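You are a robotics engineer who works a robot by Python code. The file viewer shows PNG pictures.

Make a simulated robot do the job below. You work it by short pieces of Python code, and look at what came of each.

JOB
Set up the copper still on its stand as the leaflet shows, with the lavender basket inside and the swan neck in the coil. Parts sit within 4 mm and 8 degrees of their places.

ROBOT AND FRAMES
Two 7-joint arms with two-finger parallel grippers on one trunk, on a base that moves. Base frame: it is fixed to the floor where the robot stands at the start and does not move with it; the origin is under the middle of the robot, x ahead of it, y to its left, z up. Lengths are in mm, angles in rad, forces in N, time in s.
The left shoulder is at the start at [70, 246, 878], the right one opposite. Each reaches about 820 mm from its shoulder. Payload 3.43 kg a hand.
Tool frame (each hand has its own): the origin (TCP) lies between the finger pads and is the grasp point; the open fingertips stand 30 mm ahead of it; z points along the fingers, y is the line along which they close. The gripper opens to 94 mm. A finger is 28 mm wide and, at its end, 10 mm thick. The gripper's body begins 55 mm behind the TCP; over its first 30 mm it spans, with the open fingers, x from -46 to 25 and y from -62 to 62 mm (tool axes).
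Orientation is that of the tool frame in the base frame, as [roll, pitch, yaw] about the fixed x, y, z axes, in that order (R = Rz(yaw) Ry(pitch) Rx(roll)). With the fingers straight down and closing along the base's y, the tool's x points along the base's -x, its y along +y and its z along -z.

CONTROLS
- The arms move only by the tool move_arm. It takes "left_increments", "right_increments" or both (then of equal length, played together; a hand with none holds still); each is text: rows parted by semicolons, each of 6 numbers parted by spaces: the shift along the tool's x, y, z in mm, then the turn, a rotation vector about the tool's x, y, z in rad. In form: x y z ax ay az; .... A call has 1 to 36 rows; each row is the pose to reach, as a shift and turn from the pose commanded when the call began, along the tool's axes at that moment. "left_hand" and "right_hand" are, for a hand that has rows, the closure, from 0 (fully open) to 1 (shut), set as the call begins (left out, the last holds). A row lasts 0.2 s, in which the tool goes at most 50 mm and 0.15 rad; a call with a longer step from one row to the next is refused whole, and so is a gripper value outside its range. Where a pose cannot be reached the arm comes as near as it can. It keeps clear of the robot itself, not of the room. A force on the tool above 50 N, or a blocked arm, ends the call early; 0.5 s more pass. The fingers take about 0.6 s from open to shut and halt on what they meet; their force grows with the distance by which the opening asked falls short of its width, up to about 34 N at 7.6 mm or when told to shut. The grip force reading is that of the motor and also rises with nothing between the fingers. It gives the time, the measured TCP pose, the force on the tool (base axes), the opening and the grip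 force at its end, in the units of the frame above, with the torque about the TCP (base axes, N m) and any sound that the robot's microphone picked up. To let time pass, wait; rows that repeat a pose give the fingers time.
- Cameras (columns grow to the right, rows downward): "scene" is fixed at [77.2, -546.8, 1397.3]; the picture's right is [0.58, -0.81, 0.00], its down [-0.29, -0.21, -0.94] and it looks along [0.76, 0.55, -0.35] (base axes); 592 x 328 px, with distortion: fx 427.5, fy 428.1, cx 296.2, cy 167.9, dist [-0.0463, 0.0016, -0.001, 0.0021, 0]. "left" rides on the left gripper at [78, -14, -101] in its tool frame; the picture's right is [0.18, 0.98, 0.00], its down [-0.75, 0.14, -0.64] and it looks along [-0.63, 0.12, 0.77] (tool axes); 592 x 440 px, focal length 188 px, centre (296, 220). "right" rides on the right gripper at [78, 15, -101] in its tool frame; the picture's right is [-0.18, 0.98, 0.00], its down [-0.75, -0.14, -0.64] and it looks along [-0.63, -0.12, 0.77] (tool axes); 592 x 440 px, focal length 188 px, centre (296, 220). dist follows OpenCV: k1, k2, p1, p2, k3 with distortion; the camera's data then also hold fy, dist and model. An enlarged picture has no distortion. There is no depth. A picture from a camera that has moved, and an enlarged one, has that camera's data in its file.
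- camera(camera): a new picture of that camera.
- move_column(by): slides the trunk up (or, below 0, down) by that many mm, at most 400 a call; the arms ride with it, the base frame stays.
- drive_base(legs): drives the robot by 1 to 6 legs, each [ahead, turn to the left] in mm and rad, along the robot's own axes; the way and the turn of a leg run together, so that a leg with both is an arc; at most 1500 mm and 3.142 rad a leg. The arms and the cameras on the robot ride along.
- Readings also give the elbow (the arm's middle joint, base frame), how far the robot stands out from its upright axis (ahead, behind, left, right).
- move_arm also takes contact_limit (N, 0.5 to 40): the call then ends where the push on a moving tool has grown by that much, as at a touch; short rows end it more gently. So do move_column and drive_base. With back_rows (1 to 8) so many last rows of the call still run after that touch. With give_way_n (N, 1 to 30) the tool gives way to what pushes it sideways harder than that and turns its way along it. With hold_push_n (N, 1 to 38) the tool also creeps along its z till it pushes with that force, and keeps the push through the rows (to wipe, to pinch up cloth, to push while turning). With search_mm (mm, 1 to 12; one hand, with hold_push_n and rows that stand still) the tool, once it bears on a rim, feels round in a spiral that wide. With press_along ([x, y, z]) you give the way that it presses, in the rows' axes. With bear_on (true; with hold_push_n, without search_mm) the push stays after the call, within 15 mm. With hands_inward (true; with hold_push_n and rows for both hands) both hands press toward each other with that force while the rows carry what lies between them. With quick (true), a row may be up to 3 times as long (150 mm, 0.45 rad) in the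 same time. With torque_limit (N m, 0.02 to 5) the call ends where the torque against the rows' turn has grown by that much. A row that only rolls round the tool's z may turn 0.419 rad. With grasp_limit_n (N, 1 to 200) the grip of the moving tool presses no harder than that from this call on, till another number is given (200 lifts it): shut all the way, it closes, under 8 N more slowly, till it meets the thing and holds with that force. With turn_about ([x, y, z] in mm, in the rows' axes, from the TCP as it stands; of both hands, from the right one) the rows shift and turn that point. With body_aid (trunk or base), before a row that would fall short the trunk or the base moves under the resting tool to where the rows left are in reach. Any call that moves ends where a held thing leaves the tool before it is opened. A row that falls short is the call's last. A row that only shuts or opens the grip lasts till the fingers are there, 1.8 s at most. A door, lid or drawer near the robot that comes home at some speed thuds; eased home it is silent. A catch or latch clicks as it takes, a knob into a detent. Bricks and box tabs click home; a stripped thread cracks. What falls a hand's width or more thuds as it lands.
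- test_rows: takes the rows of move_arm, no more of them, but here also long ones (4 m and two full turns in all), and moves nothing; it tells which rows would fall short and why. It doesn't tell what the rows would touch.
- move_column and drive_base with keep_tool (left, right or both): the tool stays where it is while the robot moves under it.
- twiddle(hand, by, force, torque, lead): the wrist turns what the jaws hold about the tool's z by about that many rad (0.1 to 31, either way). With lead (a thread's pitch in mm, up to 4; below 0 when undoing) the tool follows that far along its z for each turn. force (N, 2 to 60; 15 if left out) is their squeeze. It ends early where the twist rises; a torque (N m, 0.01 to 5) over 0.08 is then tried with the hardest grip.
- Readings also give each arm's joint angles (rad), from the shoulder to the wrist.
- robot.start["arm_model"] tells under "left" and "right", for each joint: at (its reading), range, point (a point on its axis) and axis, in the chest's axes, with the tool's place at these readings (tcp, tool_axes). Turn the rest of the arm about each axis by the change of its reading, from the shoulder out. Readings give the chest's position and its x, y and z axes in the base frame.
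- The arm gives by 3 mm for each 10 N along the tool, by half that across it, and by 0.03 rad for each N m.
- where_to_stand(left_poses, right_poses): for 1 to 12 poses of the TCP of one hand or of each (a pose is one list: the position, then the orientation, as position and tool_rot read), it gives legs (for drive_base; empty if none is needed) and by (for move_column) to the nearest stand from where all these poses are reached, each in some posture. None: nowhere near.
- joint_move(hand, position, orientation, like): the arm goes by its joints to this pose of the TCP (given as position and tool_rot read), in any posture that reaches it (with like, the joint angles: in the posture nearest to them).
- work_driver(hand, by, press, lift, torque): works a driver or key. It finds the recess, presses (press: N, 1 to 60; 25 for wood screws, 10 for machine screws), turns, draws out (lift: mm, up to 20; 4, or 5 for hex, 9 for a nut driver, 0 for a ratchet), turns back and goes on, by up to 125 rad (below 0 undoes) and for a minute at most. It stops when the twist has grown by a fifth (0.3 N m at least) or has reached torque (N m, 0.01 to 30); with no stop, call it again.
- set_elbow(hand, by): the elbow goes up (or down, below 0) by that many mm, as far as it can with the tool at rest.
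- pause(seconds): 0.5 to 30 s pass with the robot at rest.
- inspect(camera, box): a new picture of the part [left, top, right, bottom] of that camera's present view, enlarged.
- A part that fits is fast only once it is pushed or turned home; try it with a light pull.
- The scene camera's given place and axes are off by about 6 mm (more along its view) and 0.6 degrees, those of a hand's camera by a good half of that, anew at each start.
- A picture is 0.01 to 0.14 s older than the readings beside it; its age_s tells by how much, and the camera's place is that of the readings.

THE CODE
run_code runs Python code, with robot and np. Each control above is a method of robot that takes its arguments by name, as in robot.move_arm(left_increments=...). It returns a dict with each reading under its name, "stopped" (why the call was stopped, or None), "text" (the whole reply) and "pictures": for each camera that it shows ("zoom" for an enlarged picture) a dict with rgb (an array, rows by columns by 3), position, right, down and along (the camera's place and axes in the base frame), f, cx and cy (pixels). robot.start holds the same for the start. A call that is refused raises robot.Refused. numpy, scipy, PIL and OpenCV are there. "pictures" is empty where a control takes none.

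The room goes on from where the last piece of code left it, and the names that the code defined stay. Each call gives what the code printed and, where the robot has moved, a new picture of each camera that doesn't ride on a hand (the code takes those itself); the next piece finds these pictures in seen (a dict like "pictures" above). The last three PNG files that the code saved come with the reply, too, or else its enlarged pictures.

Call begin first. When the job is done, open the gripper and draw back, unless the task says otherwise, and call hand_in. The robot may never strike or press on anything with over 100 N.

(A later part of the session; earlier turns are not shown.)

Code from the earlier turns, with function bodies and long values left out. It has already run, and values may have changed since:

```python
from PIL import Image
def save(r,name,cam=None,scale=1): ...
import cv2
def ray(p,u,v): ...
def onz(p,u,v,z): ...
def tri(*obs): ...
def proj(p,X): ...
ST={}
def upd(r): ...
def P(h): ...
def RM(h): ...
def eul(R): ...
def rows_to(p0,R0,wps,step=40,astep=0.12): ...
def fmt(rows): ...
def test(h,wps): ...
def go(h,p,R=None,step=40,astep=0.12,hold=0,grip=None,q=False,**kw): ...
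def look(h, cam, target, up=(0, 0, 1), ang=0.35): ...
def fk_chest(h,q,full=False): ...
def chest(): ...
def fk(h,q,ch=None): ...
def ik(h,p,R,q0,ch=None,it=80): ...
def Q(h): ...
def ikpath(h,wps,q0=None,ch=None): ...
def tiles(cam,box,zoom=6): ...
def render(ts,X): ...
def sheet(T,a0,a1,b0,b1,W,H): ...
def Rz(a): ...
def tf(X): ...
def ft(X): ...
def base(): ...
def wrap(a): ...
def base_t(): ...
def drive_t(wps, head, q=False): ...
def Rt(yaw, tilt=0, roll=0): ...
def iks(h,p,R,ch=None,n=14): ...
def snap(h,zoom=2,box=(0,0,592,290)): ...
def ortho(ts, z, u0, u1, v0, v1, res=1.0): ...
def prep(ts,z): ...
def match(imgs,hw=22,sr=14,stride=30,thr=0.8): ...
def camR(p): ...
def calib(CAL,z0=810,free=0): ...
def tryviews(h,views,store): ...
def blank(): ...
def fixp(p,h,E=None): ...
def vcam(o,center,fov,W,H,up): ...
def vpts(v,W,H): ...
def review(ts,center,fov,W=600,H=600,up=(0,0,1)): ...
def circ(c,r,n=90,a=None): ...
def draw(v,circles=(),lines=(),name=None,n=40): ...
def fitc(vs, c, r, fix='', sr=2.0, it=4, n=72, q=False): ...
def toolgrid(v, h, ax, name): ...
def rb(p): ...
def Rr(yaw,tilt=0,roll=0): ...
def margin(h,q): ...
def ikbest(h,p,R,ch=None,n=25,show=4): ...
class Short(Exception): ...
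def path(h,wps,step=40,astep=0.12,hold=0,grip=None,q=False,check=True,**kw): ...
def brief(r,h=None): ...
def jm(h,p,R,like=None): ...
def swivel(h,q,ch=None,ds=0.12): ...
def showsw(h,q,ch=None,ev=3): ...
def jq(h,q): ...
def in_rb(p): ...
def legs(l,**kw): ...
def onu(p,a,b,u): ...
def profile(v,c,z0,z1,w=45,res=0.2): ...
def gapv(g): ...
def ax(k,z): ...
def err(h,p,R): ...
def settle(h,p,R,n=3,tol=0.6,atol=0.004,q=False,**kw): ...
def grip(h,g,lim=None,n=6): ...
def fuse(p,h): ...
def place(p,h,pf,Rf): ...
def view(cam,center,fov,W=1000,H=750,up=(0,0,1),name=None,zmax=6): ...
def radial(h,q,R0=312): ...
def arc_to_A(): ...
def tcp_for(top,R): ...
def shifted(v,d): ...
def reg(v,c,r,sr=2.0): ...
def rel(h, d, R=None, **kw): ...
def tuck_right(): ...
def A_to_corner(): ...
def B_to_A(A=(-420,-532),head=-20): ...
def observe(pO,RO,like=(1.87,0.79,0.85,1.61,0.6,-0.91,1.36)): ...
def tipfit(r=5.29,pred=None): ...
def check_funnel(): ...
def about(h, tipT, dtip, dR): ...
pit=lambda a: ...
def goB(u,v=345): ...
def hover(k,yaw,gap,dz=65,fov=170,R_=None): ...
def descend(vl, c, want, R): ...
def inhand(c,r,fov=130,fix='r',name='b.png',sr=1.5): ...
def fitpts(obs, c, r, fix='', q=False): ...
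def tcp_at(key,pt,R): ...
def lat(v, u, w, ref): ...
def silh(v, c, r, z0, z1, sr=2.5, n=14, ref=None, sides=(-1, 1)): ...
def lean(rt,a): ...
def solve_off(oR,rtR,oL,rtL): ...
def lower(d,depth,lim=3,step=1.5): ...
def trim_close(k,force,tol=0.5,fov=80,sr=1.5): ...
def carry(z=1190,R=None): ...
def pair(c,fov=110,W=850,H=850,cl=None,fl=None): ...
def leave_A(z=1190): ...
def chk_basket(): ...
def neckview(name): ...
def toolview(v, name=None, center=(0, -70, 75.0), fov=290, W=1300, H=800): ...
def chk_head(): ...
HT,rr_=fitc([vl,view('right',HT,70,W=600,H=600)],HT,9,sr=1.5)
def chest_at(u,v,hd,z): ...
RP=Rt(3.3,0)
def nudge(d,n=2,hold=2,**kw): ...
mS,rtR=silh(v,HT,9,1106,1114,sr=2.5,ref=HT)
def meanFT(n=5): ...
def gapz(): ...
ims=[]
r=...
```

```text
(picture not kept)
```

```python
ims=[]
for i in range(9):
    F=np.array(ST['left_mean force']);lt=np.clip(F[:2]*0.15,-0.25,0.25)
    r=nudge([lt[0],lt[1],-1.5],n=2,hold=4,contact_limit=8)
    v=view('right',HT+[0,0,6],30,W=280,H=500)
    ims.append(v['rgb']);print('    mean',ST['left_mean force'])
    if r['stopped'] or ST['left_mean force'][2]>11.5: break
Image.fromarray(np.hstack(ims[-6:])).save('a.png');blank()
```

```text
t=940.0 stop=None
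 left pT=[ 364.4 -539.9 1150.6] q=[2.54, 0.92, 0.42, 1.44, -0.52, -1.65, 1.32] F=[0.4, 0.8, 5.6] T=[0.01, -0.02, 0.0] gap=34.6 gf=17.2
    mean [0.57, 0.83, 5.7]
t=941.4 stop=None
 left pT=[ 364.4 -539.3 1150. ] q=[2.54, 0.93, 0.42, 1.45, -0.53, -1.64, 1.32] F=[2.1, -0.8, 5.6] T=[-0.03, -0.06, 0.01] gap=34.6 gf=16.0
    mean [1.65, -0.2, 6.1]
t=942.8 stop=None
 left pT=[ 365.1 -539.1 1147.7] q=[2.53, 0.92, 0.42, 1.44, -0.52, -1.64, 1.31] F=[0.4, -1.2, 6.1] T=[-0.05, 0.04, -0.02] gap=34.6 gf=16.0
    mean [-0.05, -0.75, 5.51]
t=944.2 stop=None
 left pT=[ 364.3 -539.2 1145.7] q=[2.53, 0.92, 0.42, 1.45, -0.53, -1.64, 1.32] F=[0.5, -0.4, 5.8] T=[-0.01, -0.03, 0.03] gap=34.6 gf=16.4
    mean [0.78, -0.07, 5.84]
t=945.6 stop=None
 left pT=[ 364.5 -539.2 1145.3] q=[2.52, 0.92, 0.42, 1.44, -0.53, -1.64, 1.31] F=[0.4, -0.1, 5.7] T=[-0.03, 0.03, 0.0] gap=34.6 gf=16.5
    mean [-0.27, -0.67, 5.8]
t=947.0 stop=None
 left pT=[ 364.7 -539.2 1144.1] q=[2.52, 0.92, 0.42, 1.45, -0.53, -1.63, 1.31] F=[1.0, 0.5, 5.2] T=[-0.02, 0.02, 0.03] gap=34.6 gf=16.8
  # heard: snap
    mean [0.51, 0.37, 6.15]
t=948.4 stop=None
 left pT=[ 364.8 -539.1 1144.1] q=[2.52, 0.92, 0.42, 1.44, -0.53, -1.63, 1.31] F=[-0.1, 0.0, 8.4] T=[-0.03, 0.1, 0.02] gap=34.6 gf=16.6
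    mean [-0.4, 0.24, 8.13]
t=949.8 stop=None
 left pT=[ 364.7 -539.2 1144. ] q=[2.52, 0.92, 0.42, 1.44, -0.53, -1.63, 1.31] F=[-0.5, 0.7, 11.5] T=[-0.04, 0.08, 0.0] gap=34.6 gf=16.6
    mean [-0.03, 0.24, 11.67]
at 950 s; pictures: scene, a.png, z.png
```

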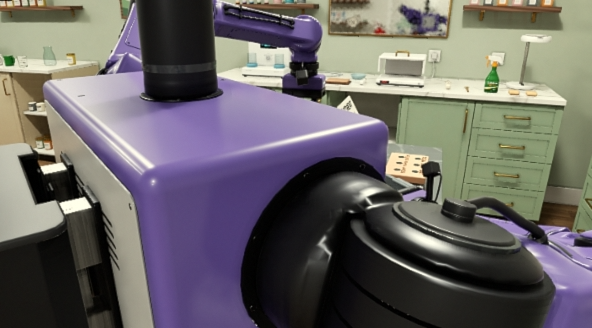

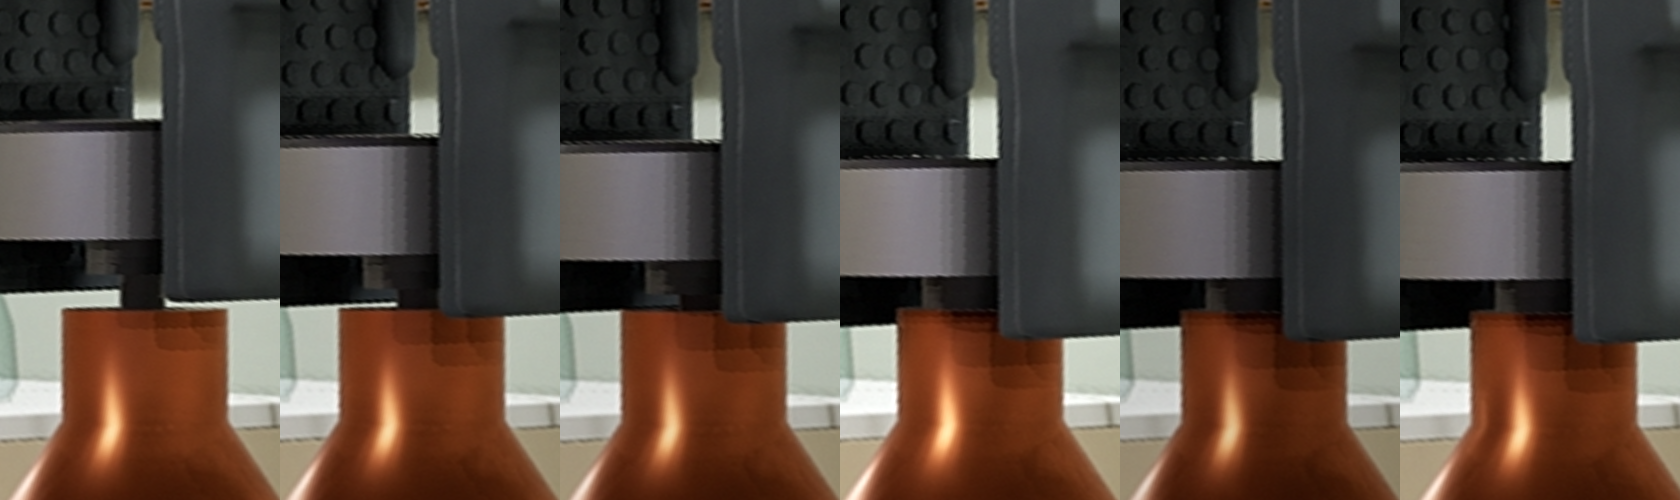

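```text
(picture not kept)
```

```python
for i in range(4):
    Fz=ST['left_mean force'][2]
    if Fz<2: break
    nudge([0,0,min(2.0,Fz/2.6)],n=1,hold=4);print('   mean',ST['left_mean force'])
grip('left',gapv(56),None,n=6)
p=P('left');go('left',np.array([p[0],p[1],1205]),RP,step=8,hold=2,contact_limit=4)
v,vl=pair(HT+[0,0,-20],200,cl=HT+[0,0,10],fl=130);blank()
```

```text
t=950.9 stop=None
 left pT=[ 364.8 -539.1 1144. ] q=[2.52, 0.92, 0.42, 1.44, -0.53, -1.63, 1.31] F=[0.4, 0.0, 9.0] T=[-0.05, 0.06, 0.05] gap=34.6 gf=16.9
   mean [-0.73, 0.37, 8.65]
t=952.0 stop=None
 left pT=[ 365.1 -539.1 1144. ] q=[2.52, 0.92, 0.42, 1.44, -0.53, -1.63, 1.31] F=[0.2, 0.1, 4.7] T=[-0.07, 0.08, -0.01] gap=34.6 gf=16.3
   mean [-0.65, -0.69, 4.57]
t=953.1 stop=None
 left pT=[ 364.9 -539.4 1143.4] q=[2.52, 0.92, 0.42, 1.44, -0.52, -1.63, 1.31] F=[-1.3, -0.7, 0.0] T=[-0.05, 0.11, -0.01] gap=34.6 gf=16.2
   mean [-1.0, -1.16, 1.23]
t=954.7 stop=None
 left pT=[ 365.  -539.5 1143.2] q=[2.53, 0.92, 0.42, 1.45, -0.54, -1.63, 1.31] F=[-0.1, 0.7, 0.2] T=[0.0, -0.03, 0.01] gap=55.7 gf=0.0
t=957.7 stop=None
 left pT=[ 366.6 -539.9 1203.9] q=[2.6, 0.87, 0.43, 1.36, -0.38, -1.8, 1.34] F=[-0.2, 0.4, -0.4] T=[0.0, 0.01, 0.04] gap=55.7 gf=0.0
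at 958 s; pictures: scene, a.png, z.png
```

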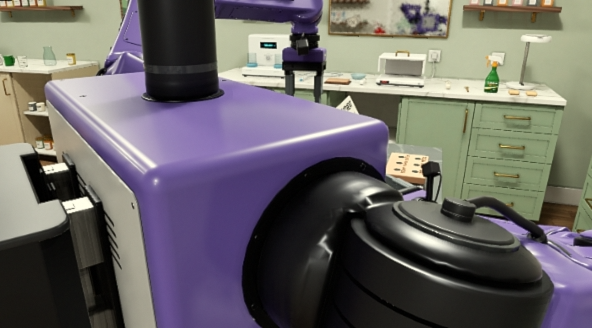

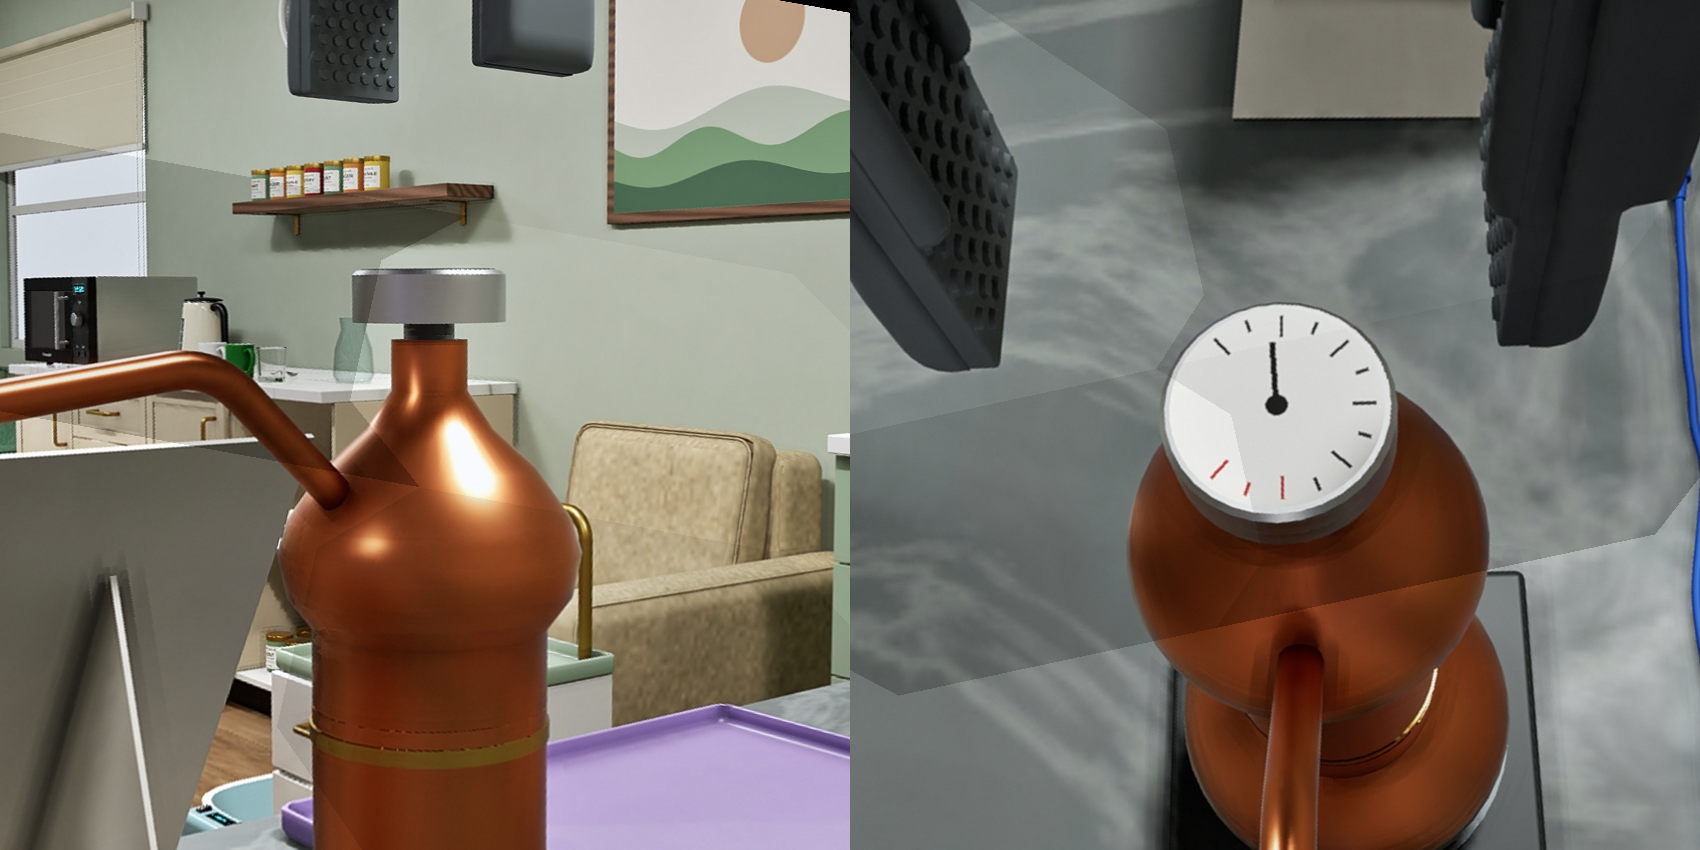

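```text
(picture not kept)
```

```python
import os,glob
print(os.getcwd(),sorted(glob.glob('*.png')))
go('right',ft([150,-800,1030]),Rt(55,85,180),step=25,hold=1)
v1=view('right',ft([290,-545,975]),420,W=1000,H=1000)
v2=view('right',ft([364,-539,985]),120,W=700,H=1000)
Image.fromarray(np.hstack([v1['rgb'],v2['rgb']])).save('a.png');blank()
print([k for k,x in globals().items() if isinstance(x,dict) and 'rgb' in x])
```

```text
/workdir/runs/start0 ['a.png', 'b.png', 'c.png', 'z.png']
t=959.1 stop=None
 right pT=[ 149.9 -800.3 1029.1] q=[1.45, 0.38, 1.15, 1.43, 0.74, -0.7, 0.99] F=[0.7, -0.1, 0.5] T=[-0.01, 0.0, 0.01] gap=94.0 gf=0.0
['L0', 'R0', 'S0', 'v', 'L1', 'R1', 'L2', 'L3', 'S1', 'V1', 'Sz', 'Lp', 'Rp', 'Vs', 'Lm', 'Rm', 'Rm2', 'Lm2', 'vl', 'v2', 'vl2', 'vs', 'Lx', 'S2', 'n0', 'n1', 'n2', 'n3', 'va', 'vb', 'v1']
at 959 s; pictures: scene, a.png, z.png
```

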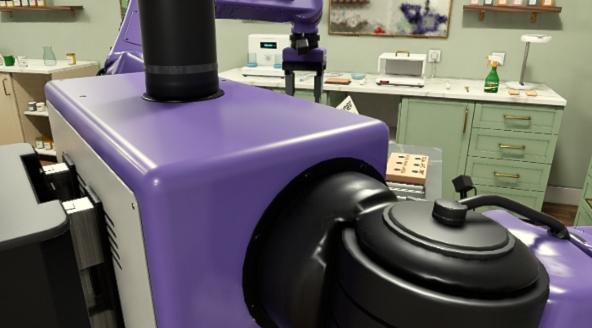

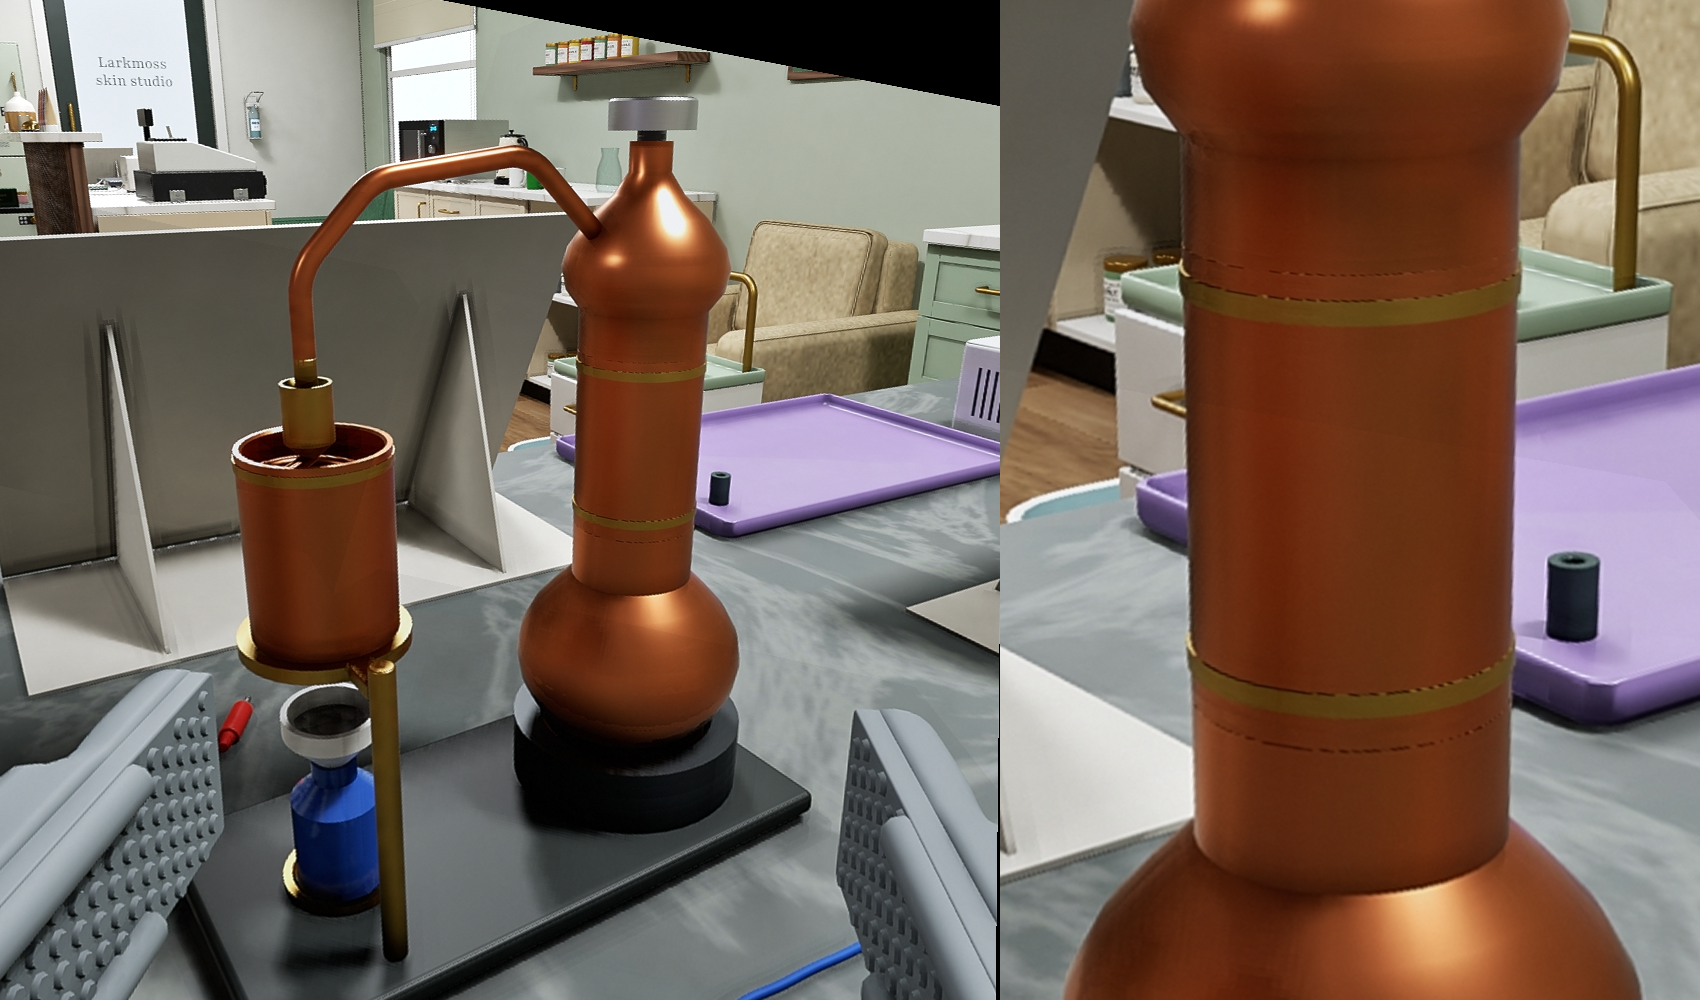

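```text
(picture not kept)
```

```python
names=['L0','R0','L1','R1','L2','L3','V1','Lp','Rp','Lm','Rm','Lx','n0','n1','va','vb']
th=[]
for k in names:
    im=cv2.resize(np.ascontiguousarray(globals()[k]['rgb']),(400,300),interpolation=cv2.INTER_AREA);cv2.putText(im,k+str(globals()[k]['rgb'].shape[:2]),(5,20),0,0.6,(255,255,0),2);th.append(im)
Image.fromarray(np.vstack([np.hstack(th[i:i+4]) for i in range(0,16,4)])).save('a.png')
```

```text
at 959 s; pictures: a.png
```

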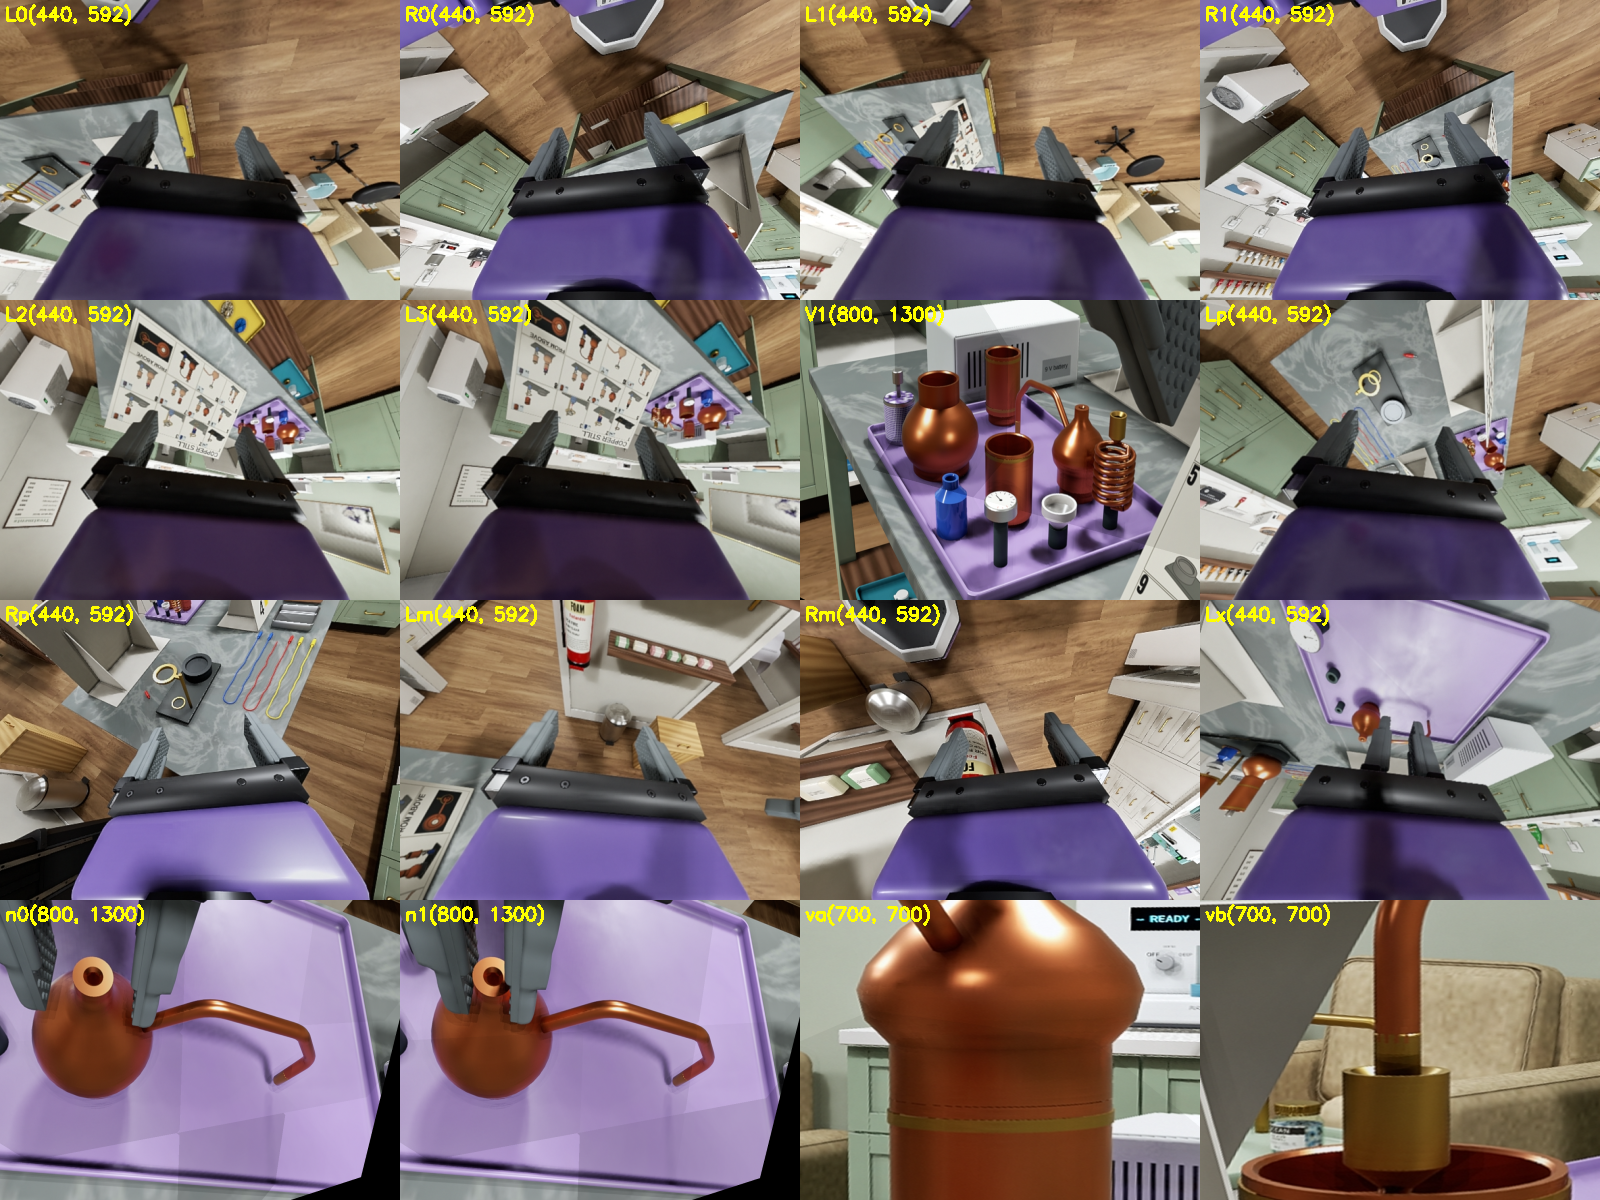

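```python
VS=(v1,v2)
p=P('left');go('left',np.array([p[0],p[1],1228]),RP,step=12,grip=0.0,q=True)
go('right',ft([70,-800,1050]),Rt(66,75,180),q=True)
leave_A(1228)
goB(150)
go('left',ft([310,-20,1200]),Rt(-90,40),step=30,hold=2)
vL=view('left',ft([310,-175,935]),470,W=1700,H=1250,name='a.png');blank()
```

```text
t=966.7 stop=None
 right pT=[-156.  -863.5 1024.3] q=[2.78, -0.18, 0.56, 2.35, -0.05, -0.7, 1.55] F=[-0.6, -0.1, 0.4] T=[-0.03, -0.05, -0.01] gap=94.0 gf=0.0
radial (564, 591, 558) (486, 282, 489) chest 1250.0 left z 1190.9 elbow [ 197.5  417.1 1454.5]
legs [[0.0, -0.99], [-399.05, 0.0], [0.0, 0.04]] -> base_t [-308.889, -201.449, -1.579] stop None
base_t [-214.7  218.4] -135.4 rad 306.0 stop None []
base_t [  4.9 308.9] 179.8 rad 309.0 stop None []
legs [[0.0, 0.25], [-149.51, 0.0], [0.0, 1.33]] -> base_t [153.284, 345.64, -1.564] stop None
Traceback (most recent call last):
  File "code139", line 6, in <module>
    go('left',ft([310,-20,1200]),Rt(-90,40),step=30,hold=2)
    ~~^^^^^^^^^^^^^^^^^^^^^^^^^^^^^^^^^^^^^^^^^^^^^^^^^^^^^
  File "code4", line 39, in go
    return path(h,[(p,R)],step,astep,hold,grip,q,**kw)
  File "code26", line 9, in path
    if 'every row is in reach' not in t: raise Short(t)
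                                         ^^^^^^^^^^^^^^
Short: left hand would fall short: row 5, 6, 7, 8 (row 5: joint 4 at its end (1 is at the shoulder); short by 3.0 mm and 0.035 rad; the last pose is in reach with the trunk moved by -100.0 mm; with body_aid the robot looks for a place from which the rows are in reach)
at 985 s; pictures: scene
```

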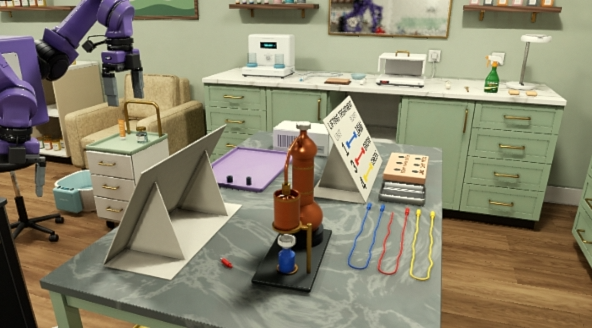

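```python
for pt,tl in [([310,-70,1150],28),([310,-90,1170],25),([310,-65,1190],18)]:
    try:
        go('left',ft(pt),Rt(-90,tl),step=30,hold=2);break
    except Short as e: print(str(e)[:150])
vL=view('left',ft([310,-175,935]),500,W=1700,H=1250,name='a.png');blank()
```

```text
t=987.0 stop=None
 left pT=[ 310.8  -70.7 1149. ] q=[2.73, 0.74, 0.7, 2.4, -1.18, -1.13, 1.72] F=[0.4, -0.1, -0.3] T=[-0.01, 0.01, -0.01] gap=93.8 gf=0.0
at 987 s; pictures: scene, a.png, z.png
```

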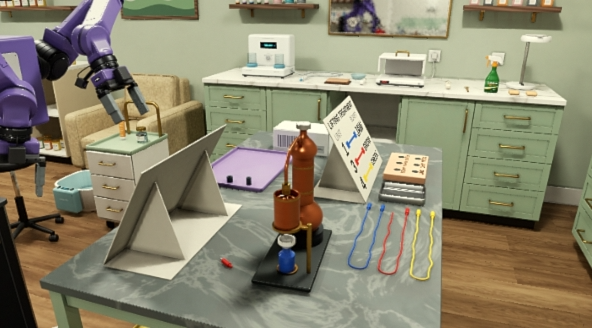

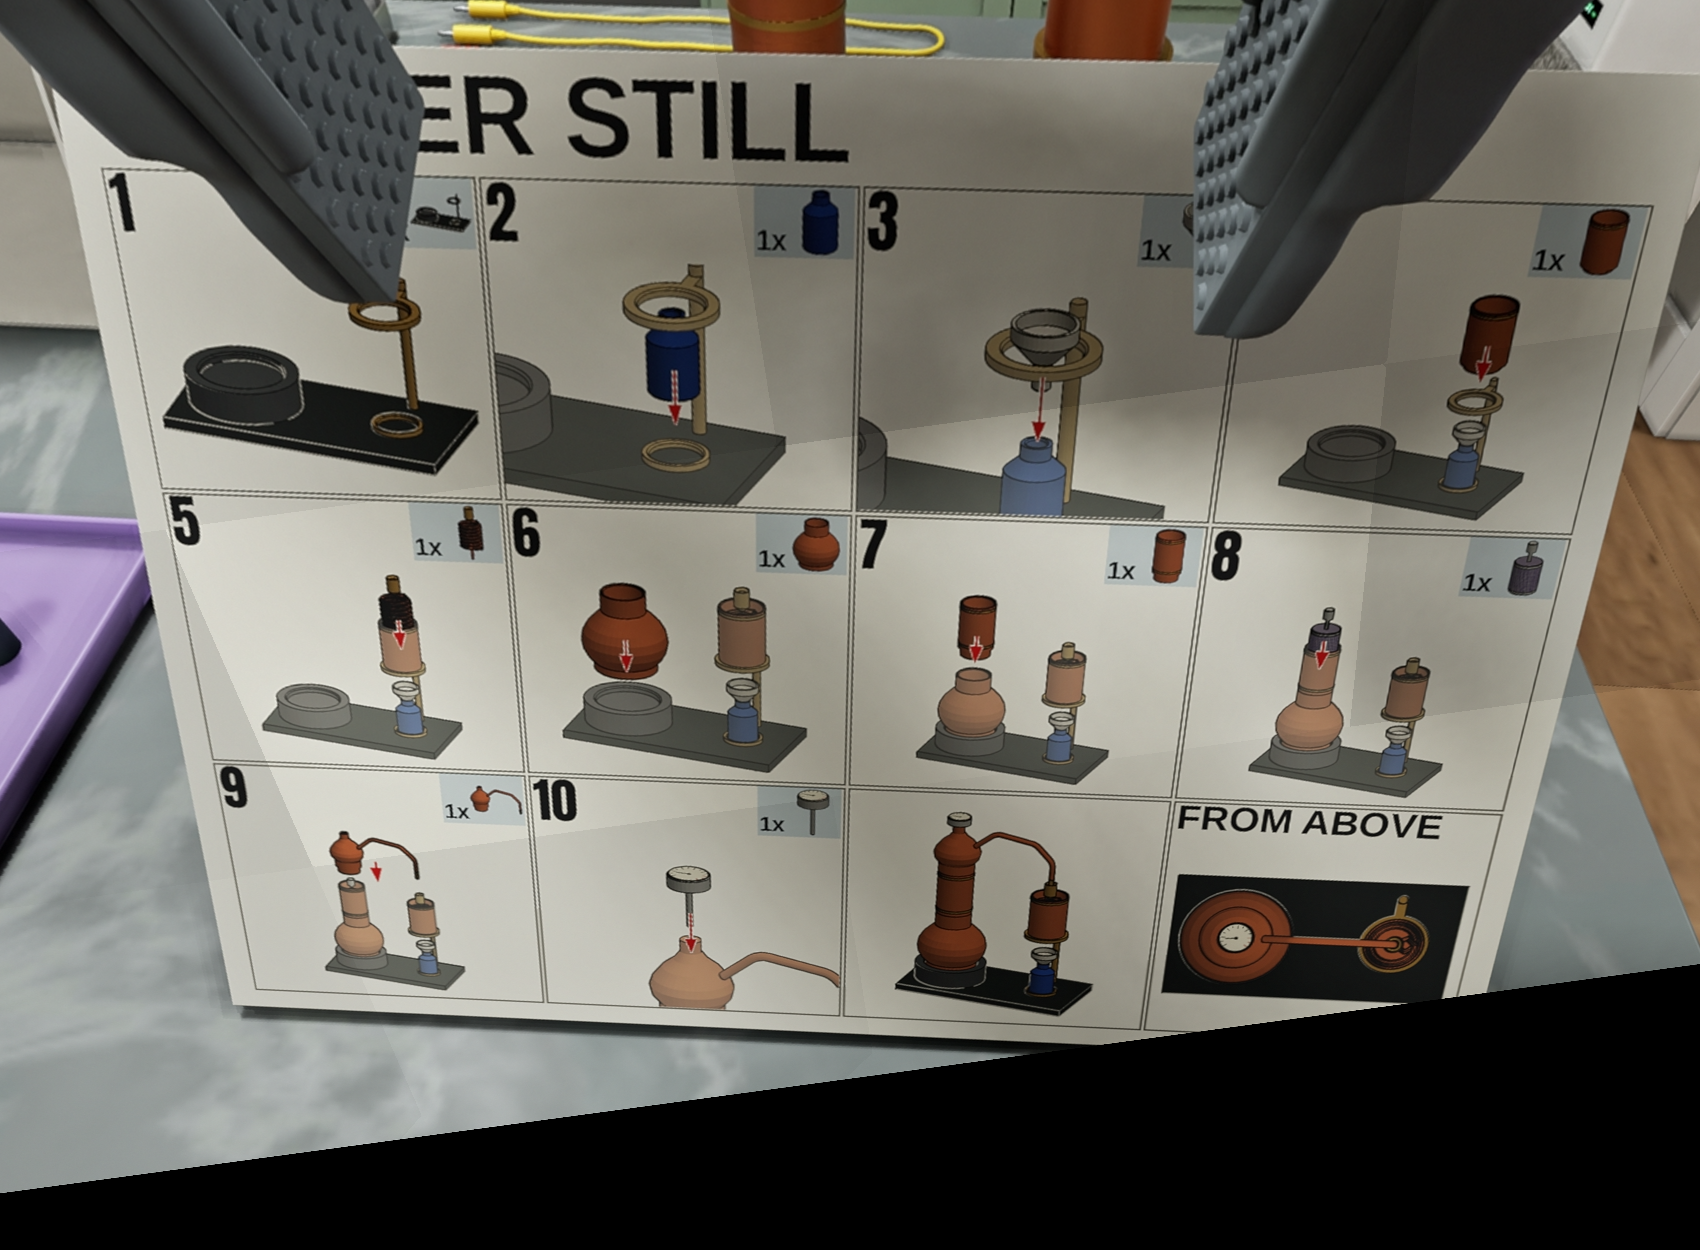

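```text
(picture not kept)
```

```python
def onleaf(u_,w_):
    o,d=ray(vL,u_,w_);a=ft([300,-99,803]);n=np.cross(ft([400,-99,803])-a,ft([300,-250,1066])-a);return o+d*((a-o)@n)/(d@n)
va=view('left',onleaf(1000,915),110,W=800,H=800);
go('left',rb([410,170,1190]),Rr(0,0),step=30,hold=1)
r=upd(robot.pause(seconds=4));print(r['text'][-200:])
vb=view('scene',ft([290,-545,965]),420,W=800,H=800)
Image.fromarray(np.hstack([va['rgb'],vb['rgb']])).save('a.png');blank()
print(ST['left_finger_gap'],ST['right_finger_gap'],tf(P('left')),tf(P('right')))
```

```text
t=988.8 stop=None
 left pT=[ 326.   -62.6 1189.8] q=[2.67, 0.71, 0.77, 2.07, -0.41, -1.56, 1.38] F=[-0.2, -0.2, -0.1] T=[0.0, 0.0, 0.0] gap=93.8 gf=0.0
ding: [428.9, 794.2, -1.247]
stands out: [465.0, 272.0, 496.0, 309.0]
chest position: [428.0, 794.6, 1250.1]
chest axes: [[0.3203, -0.9473, -0.0001], [0.9473, 0.3203, -0.0001], [0.0001, -0.0001, 1.0]]
93.8 94.0 [ 326.   -62.6 1189.8] [  37.2   51.2 1023.6]
at 993 s; pictures: scene, a.png, z.png
```

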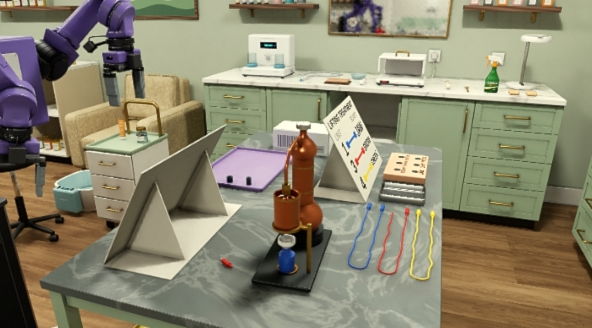

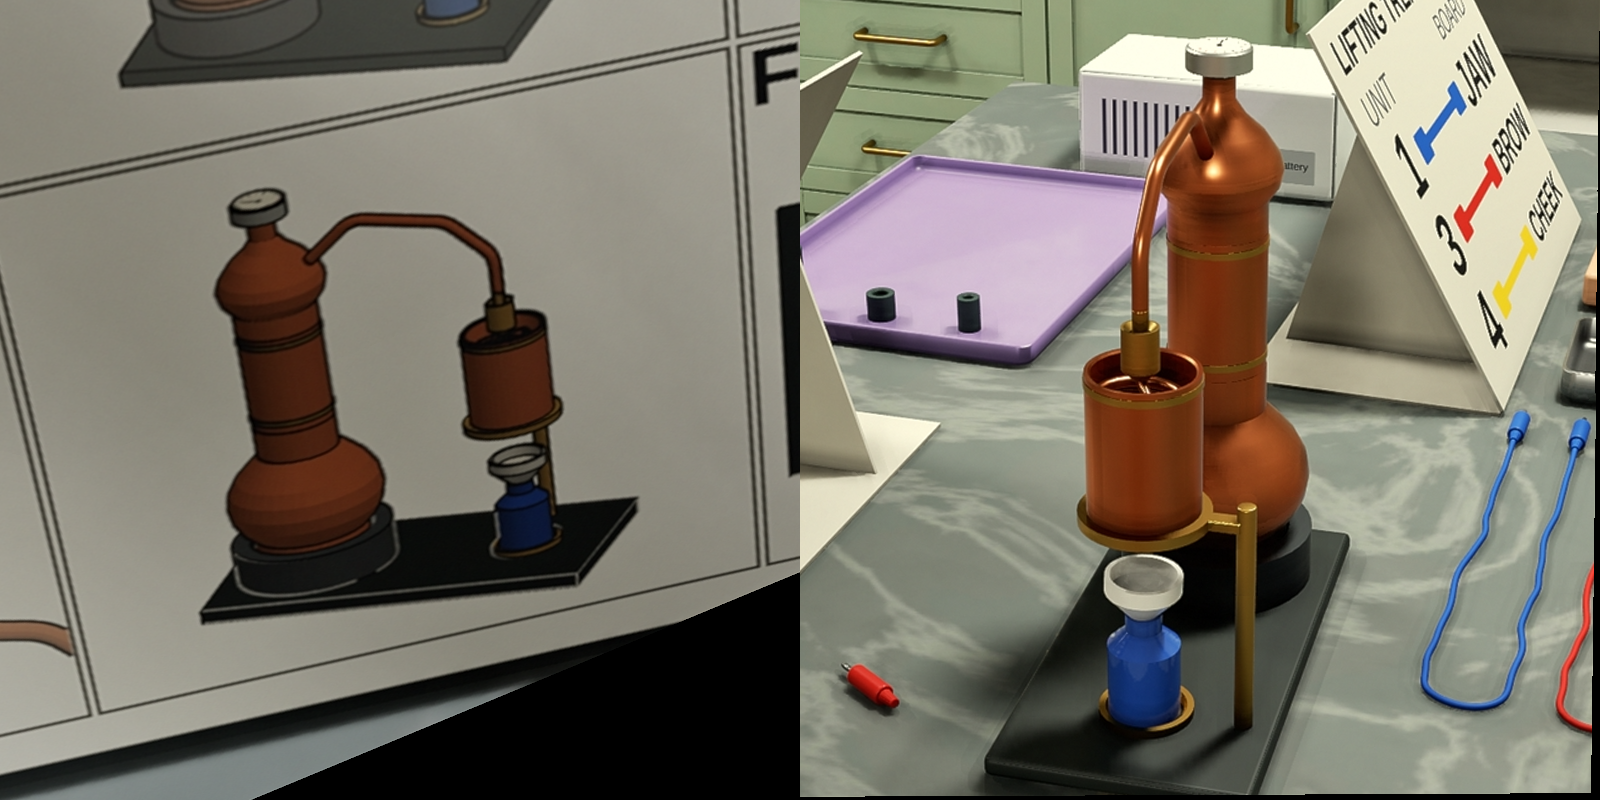

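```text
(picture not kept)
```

Request:
hand_in()

```text
Handed in.
```

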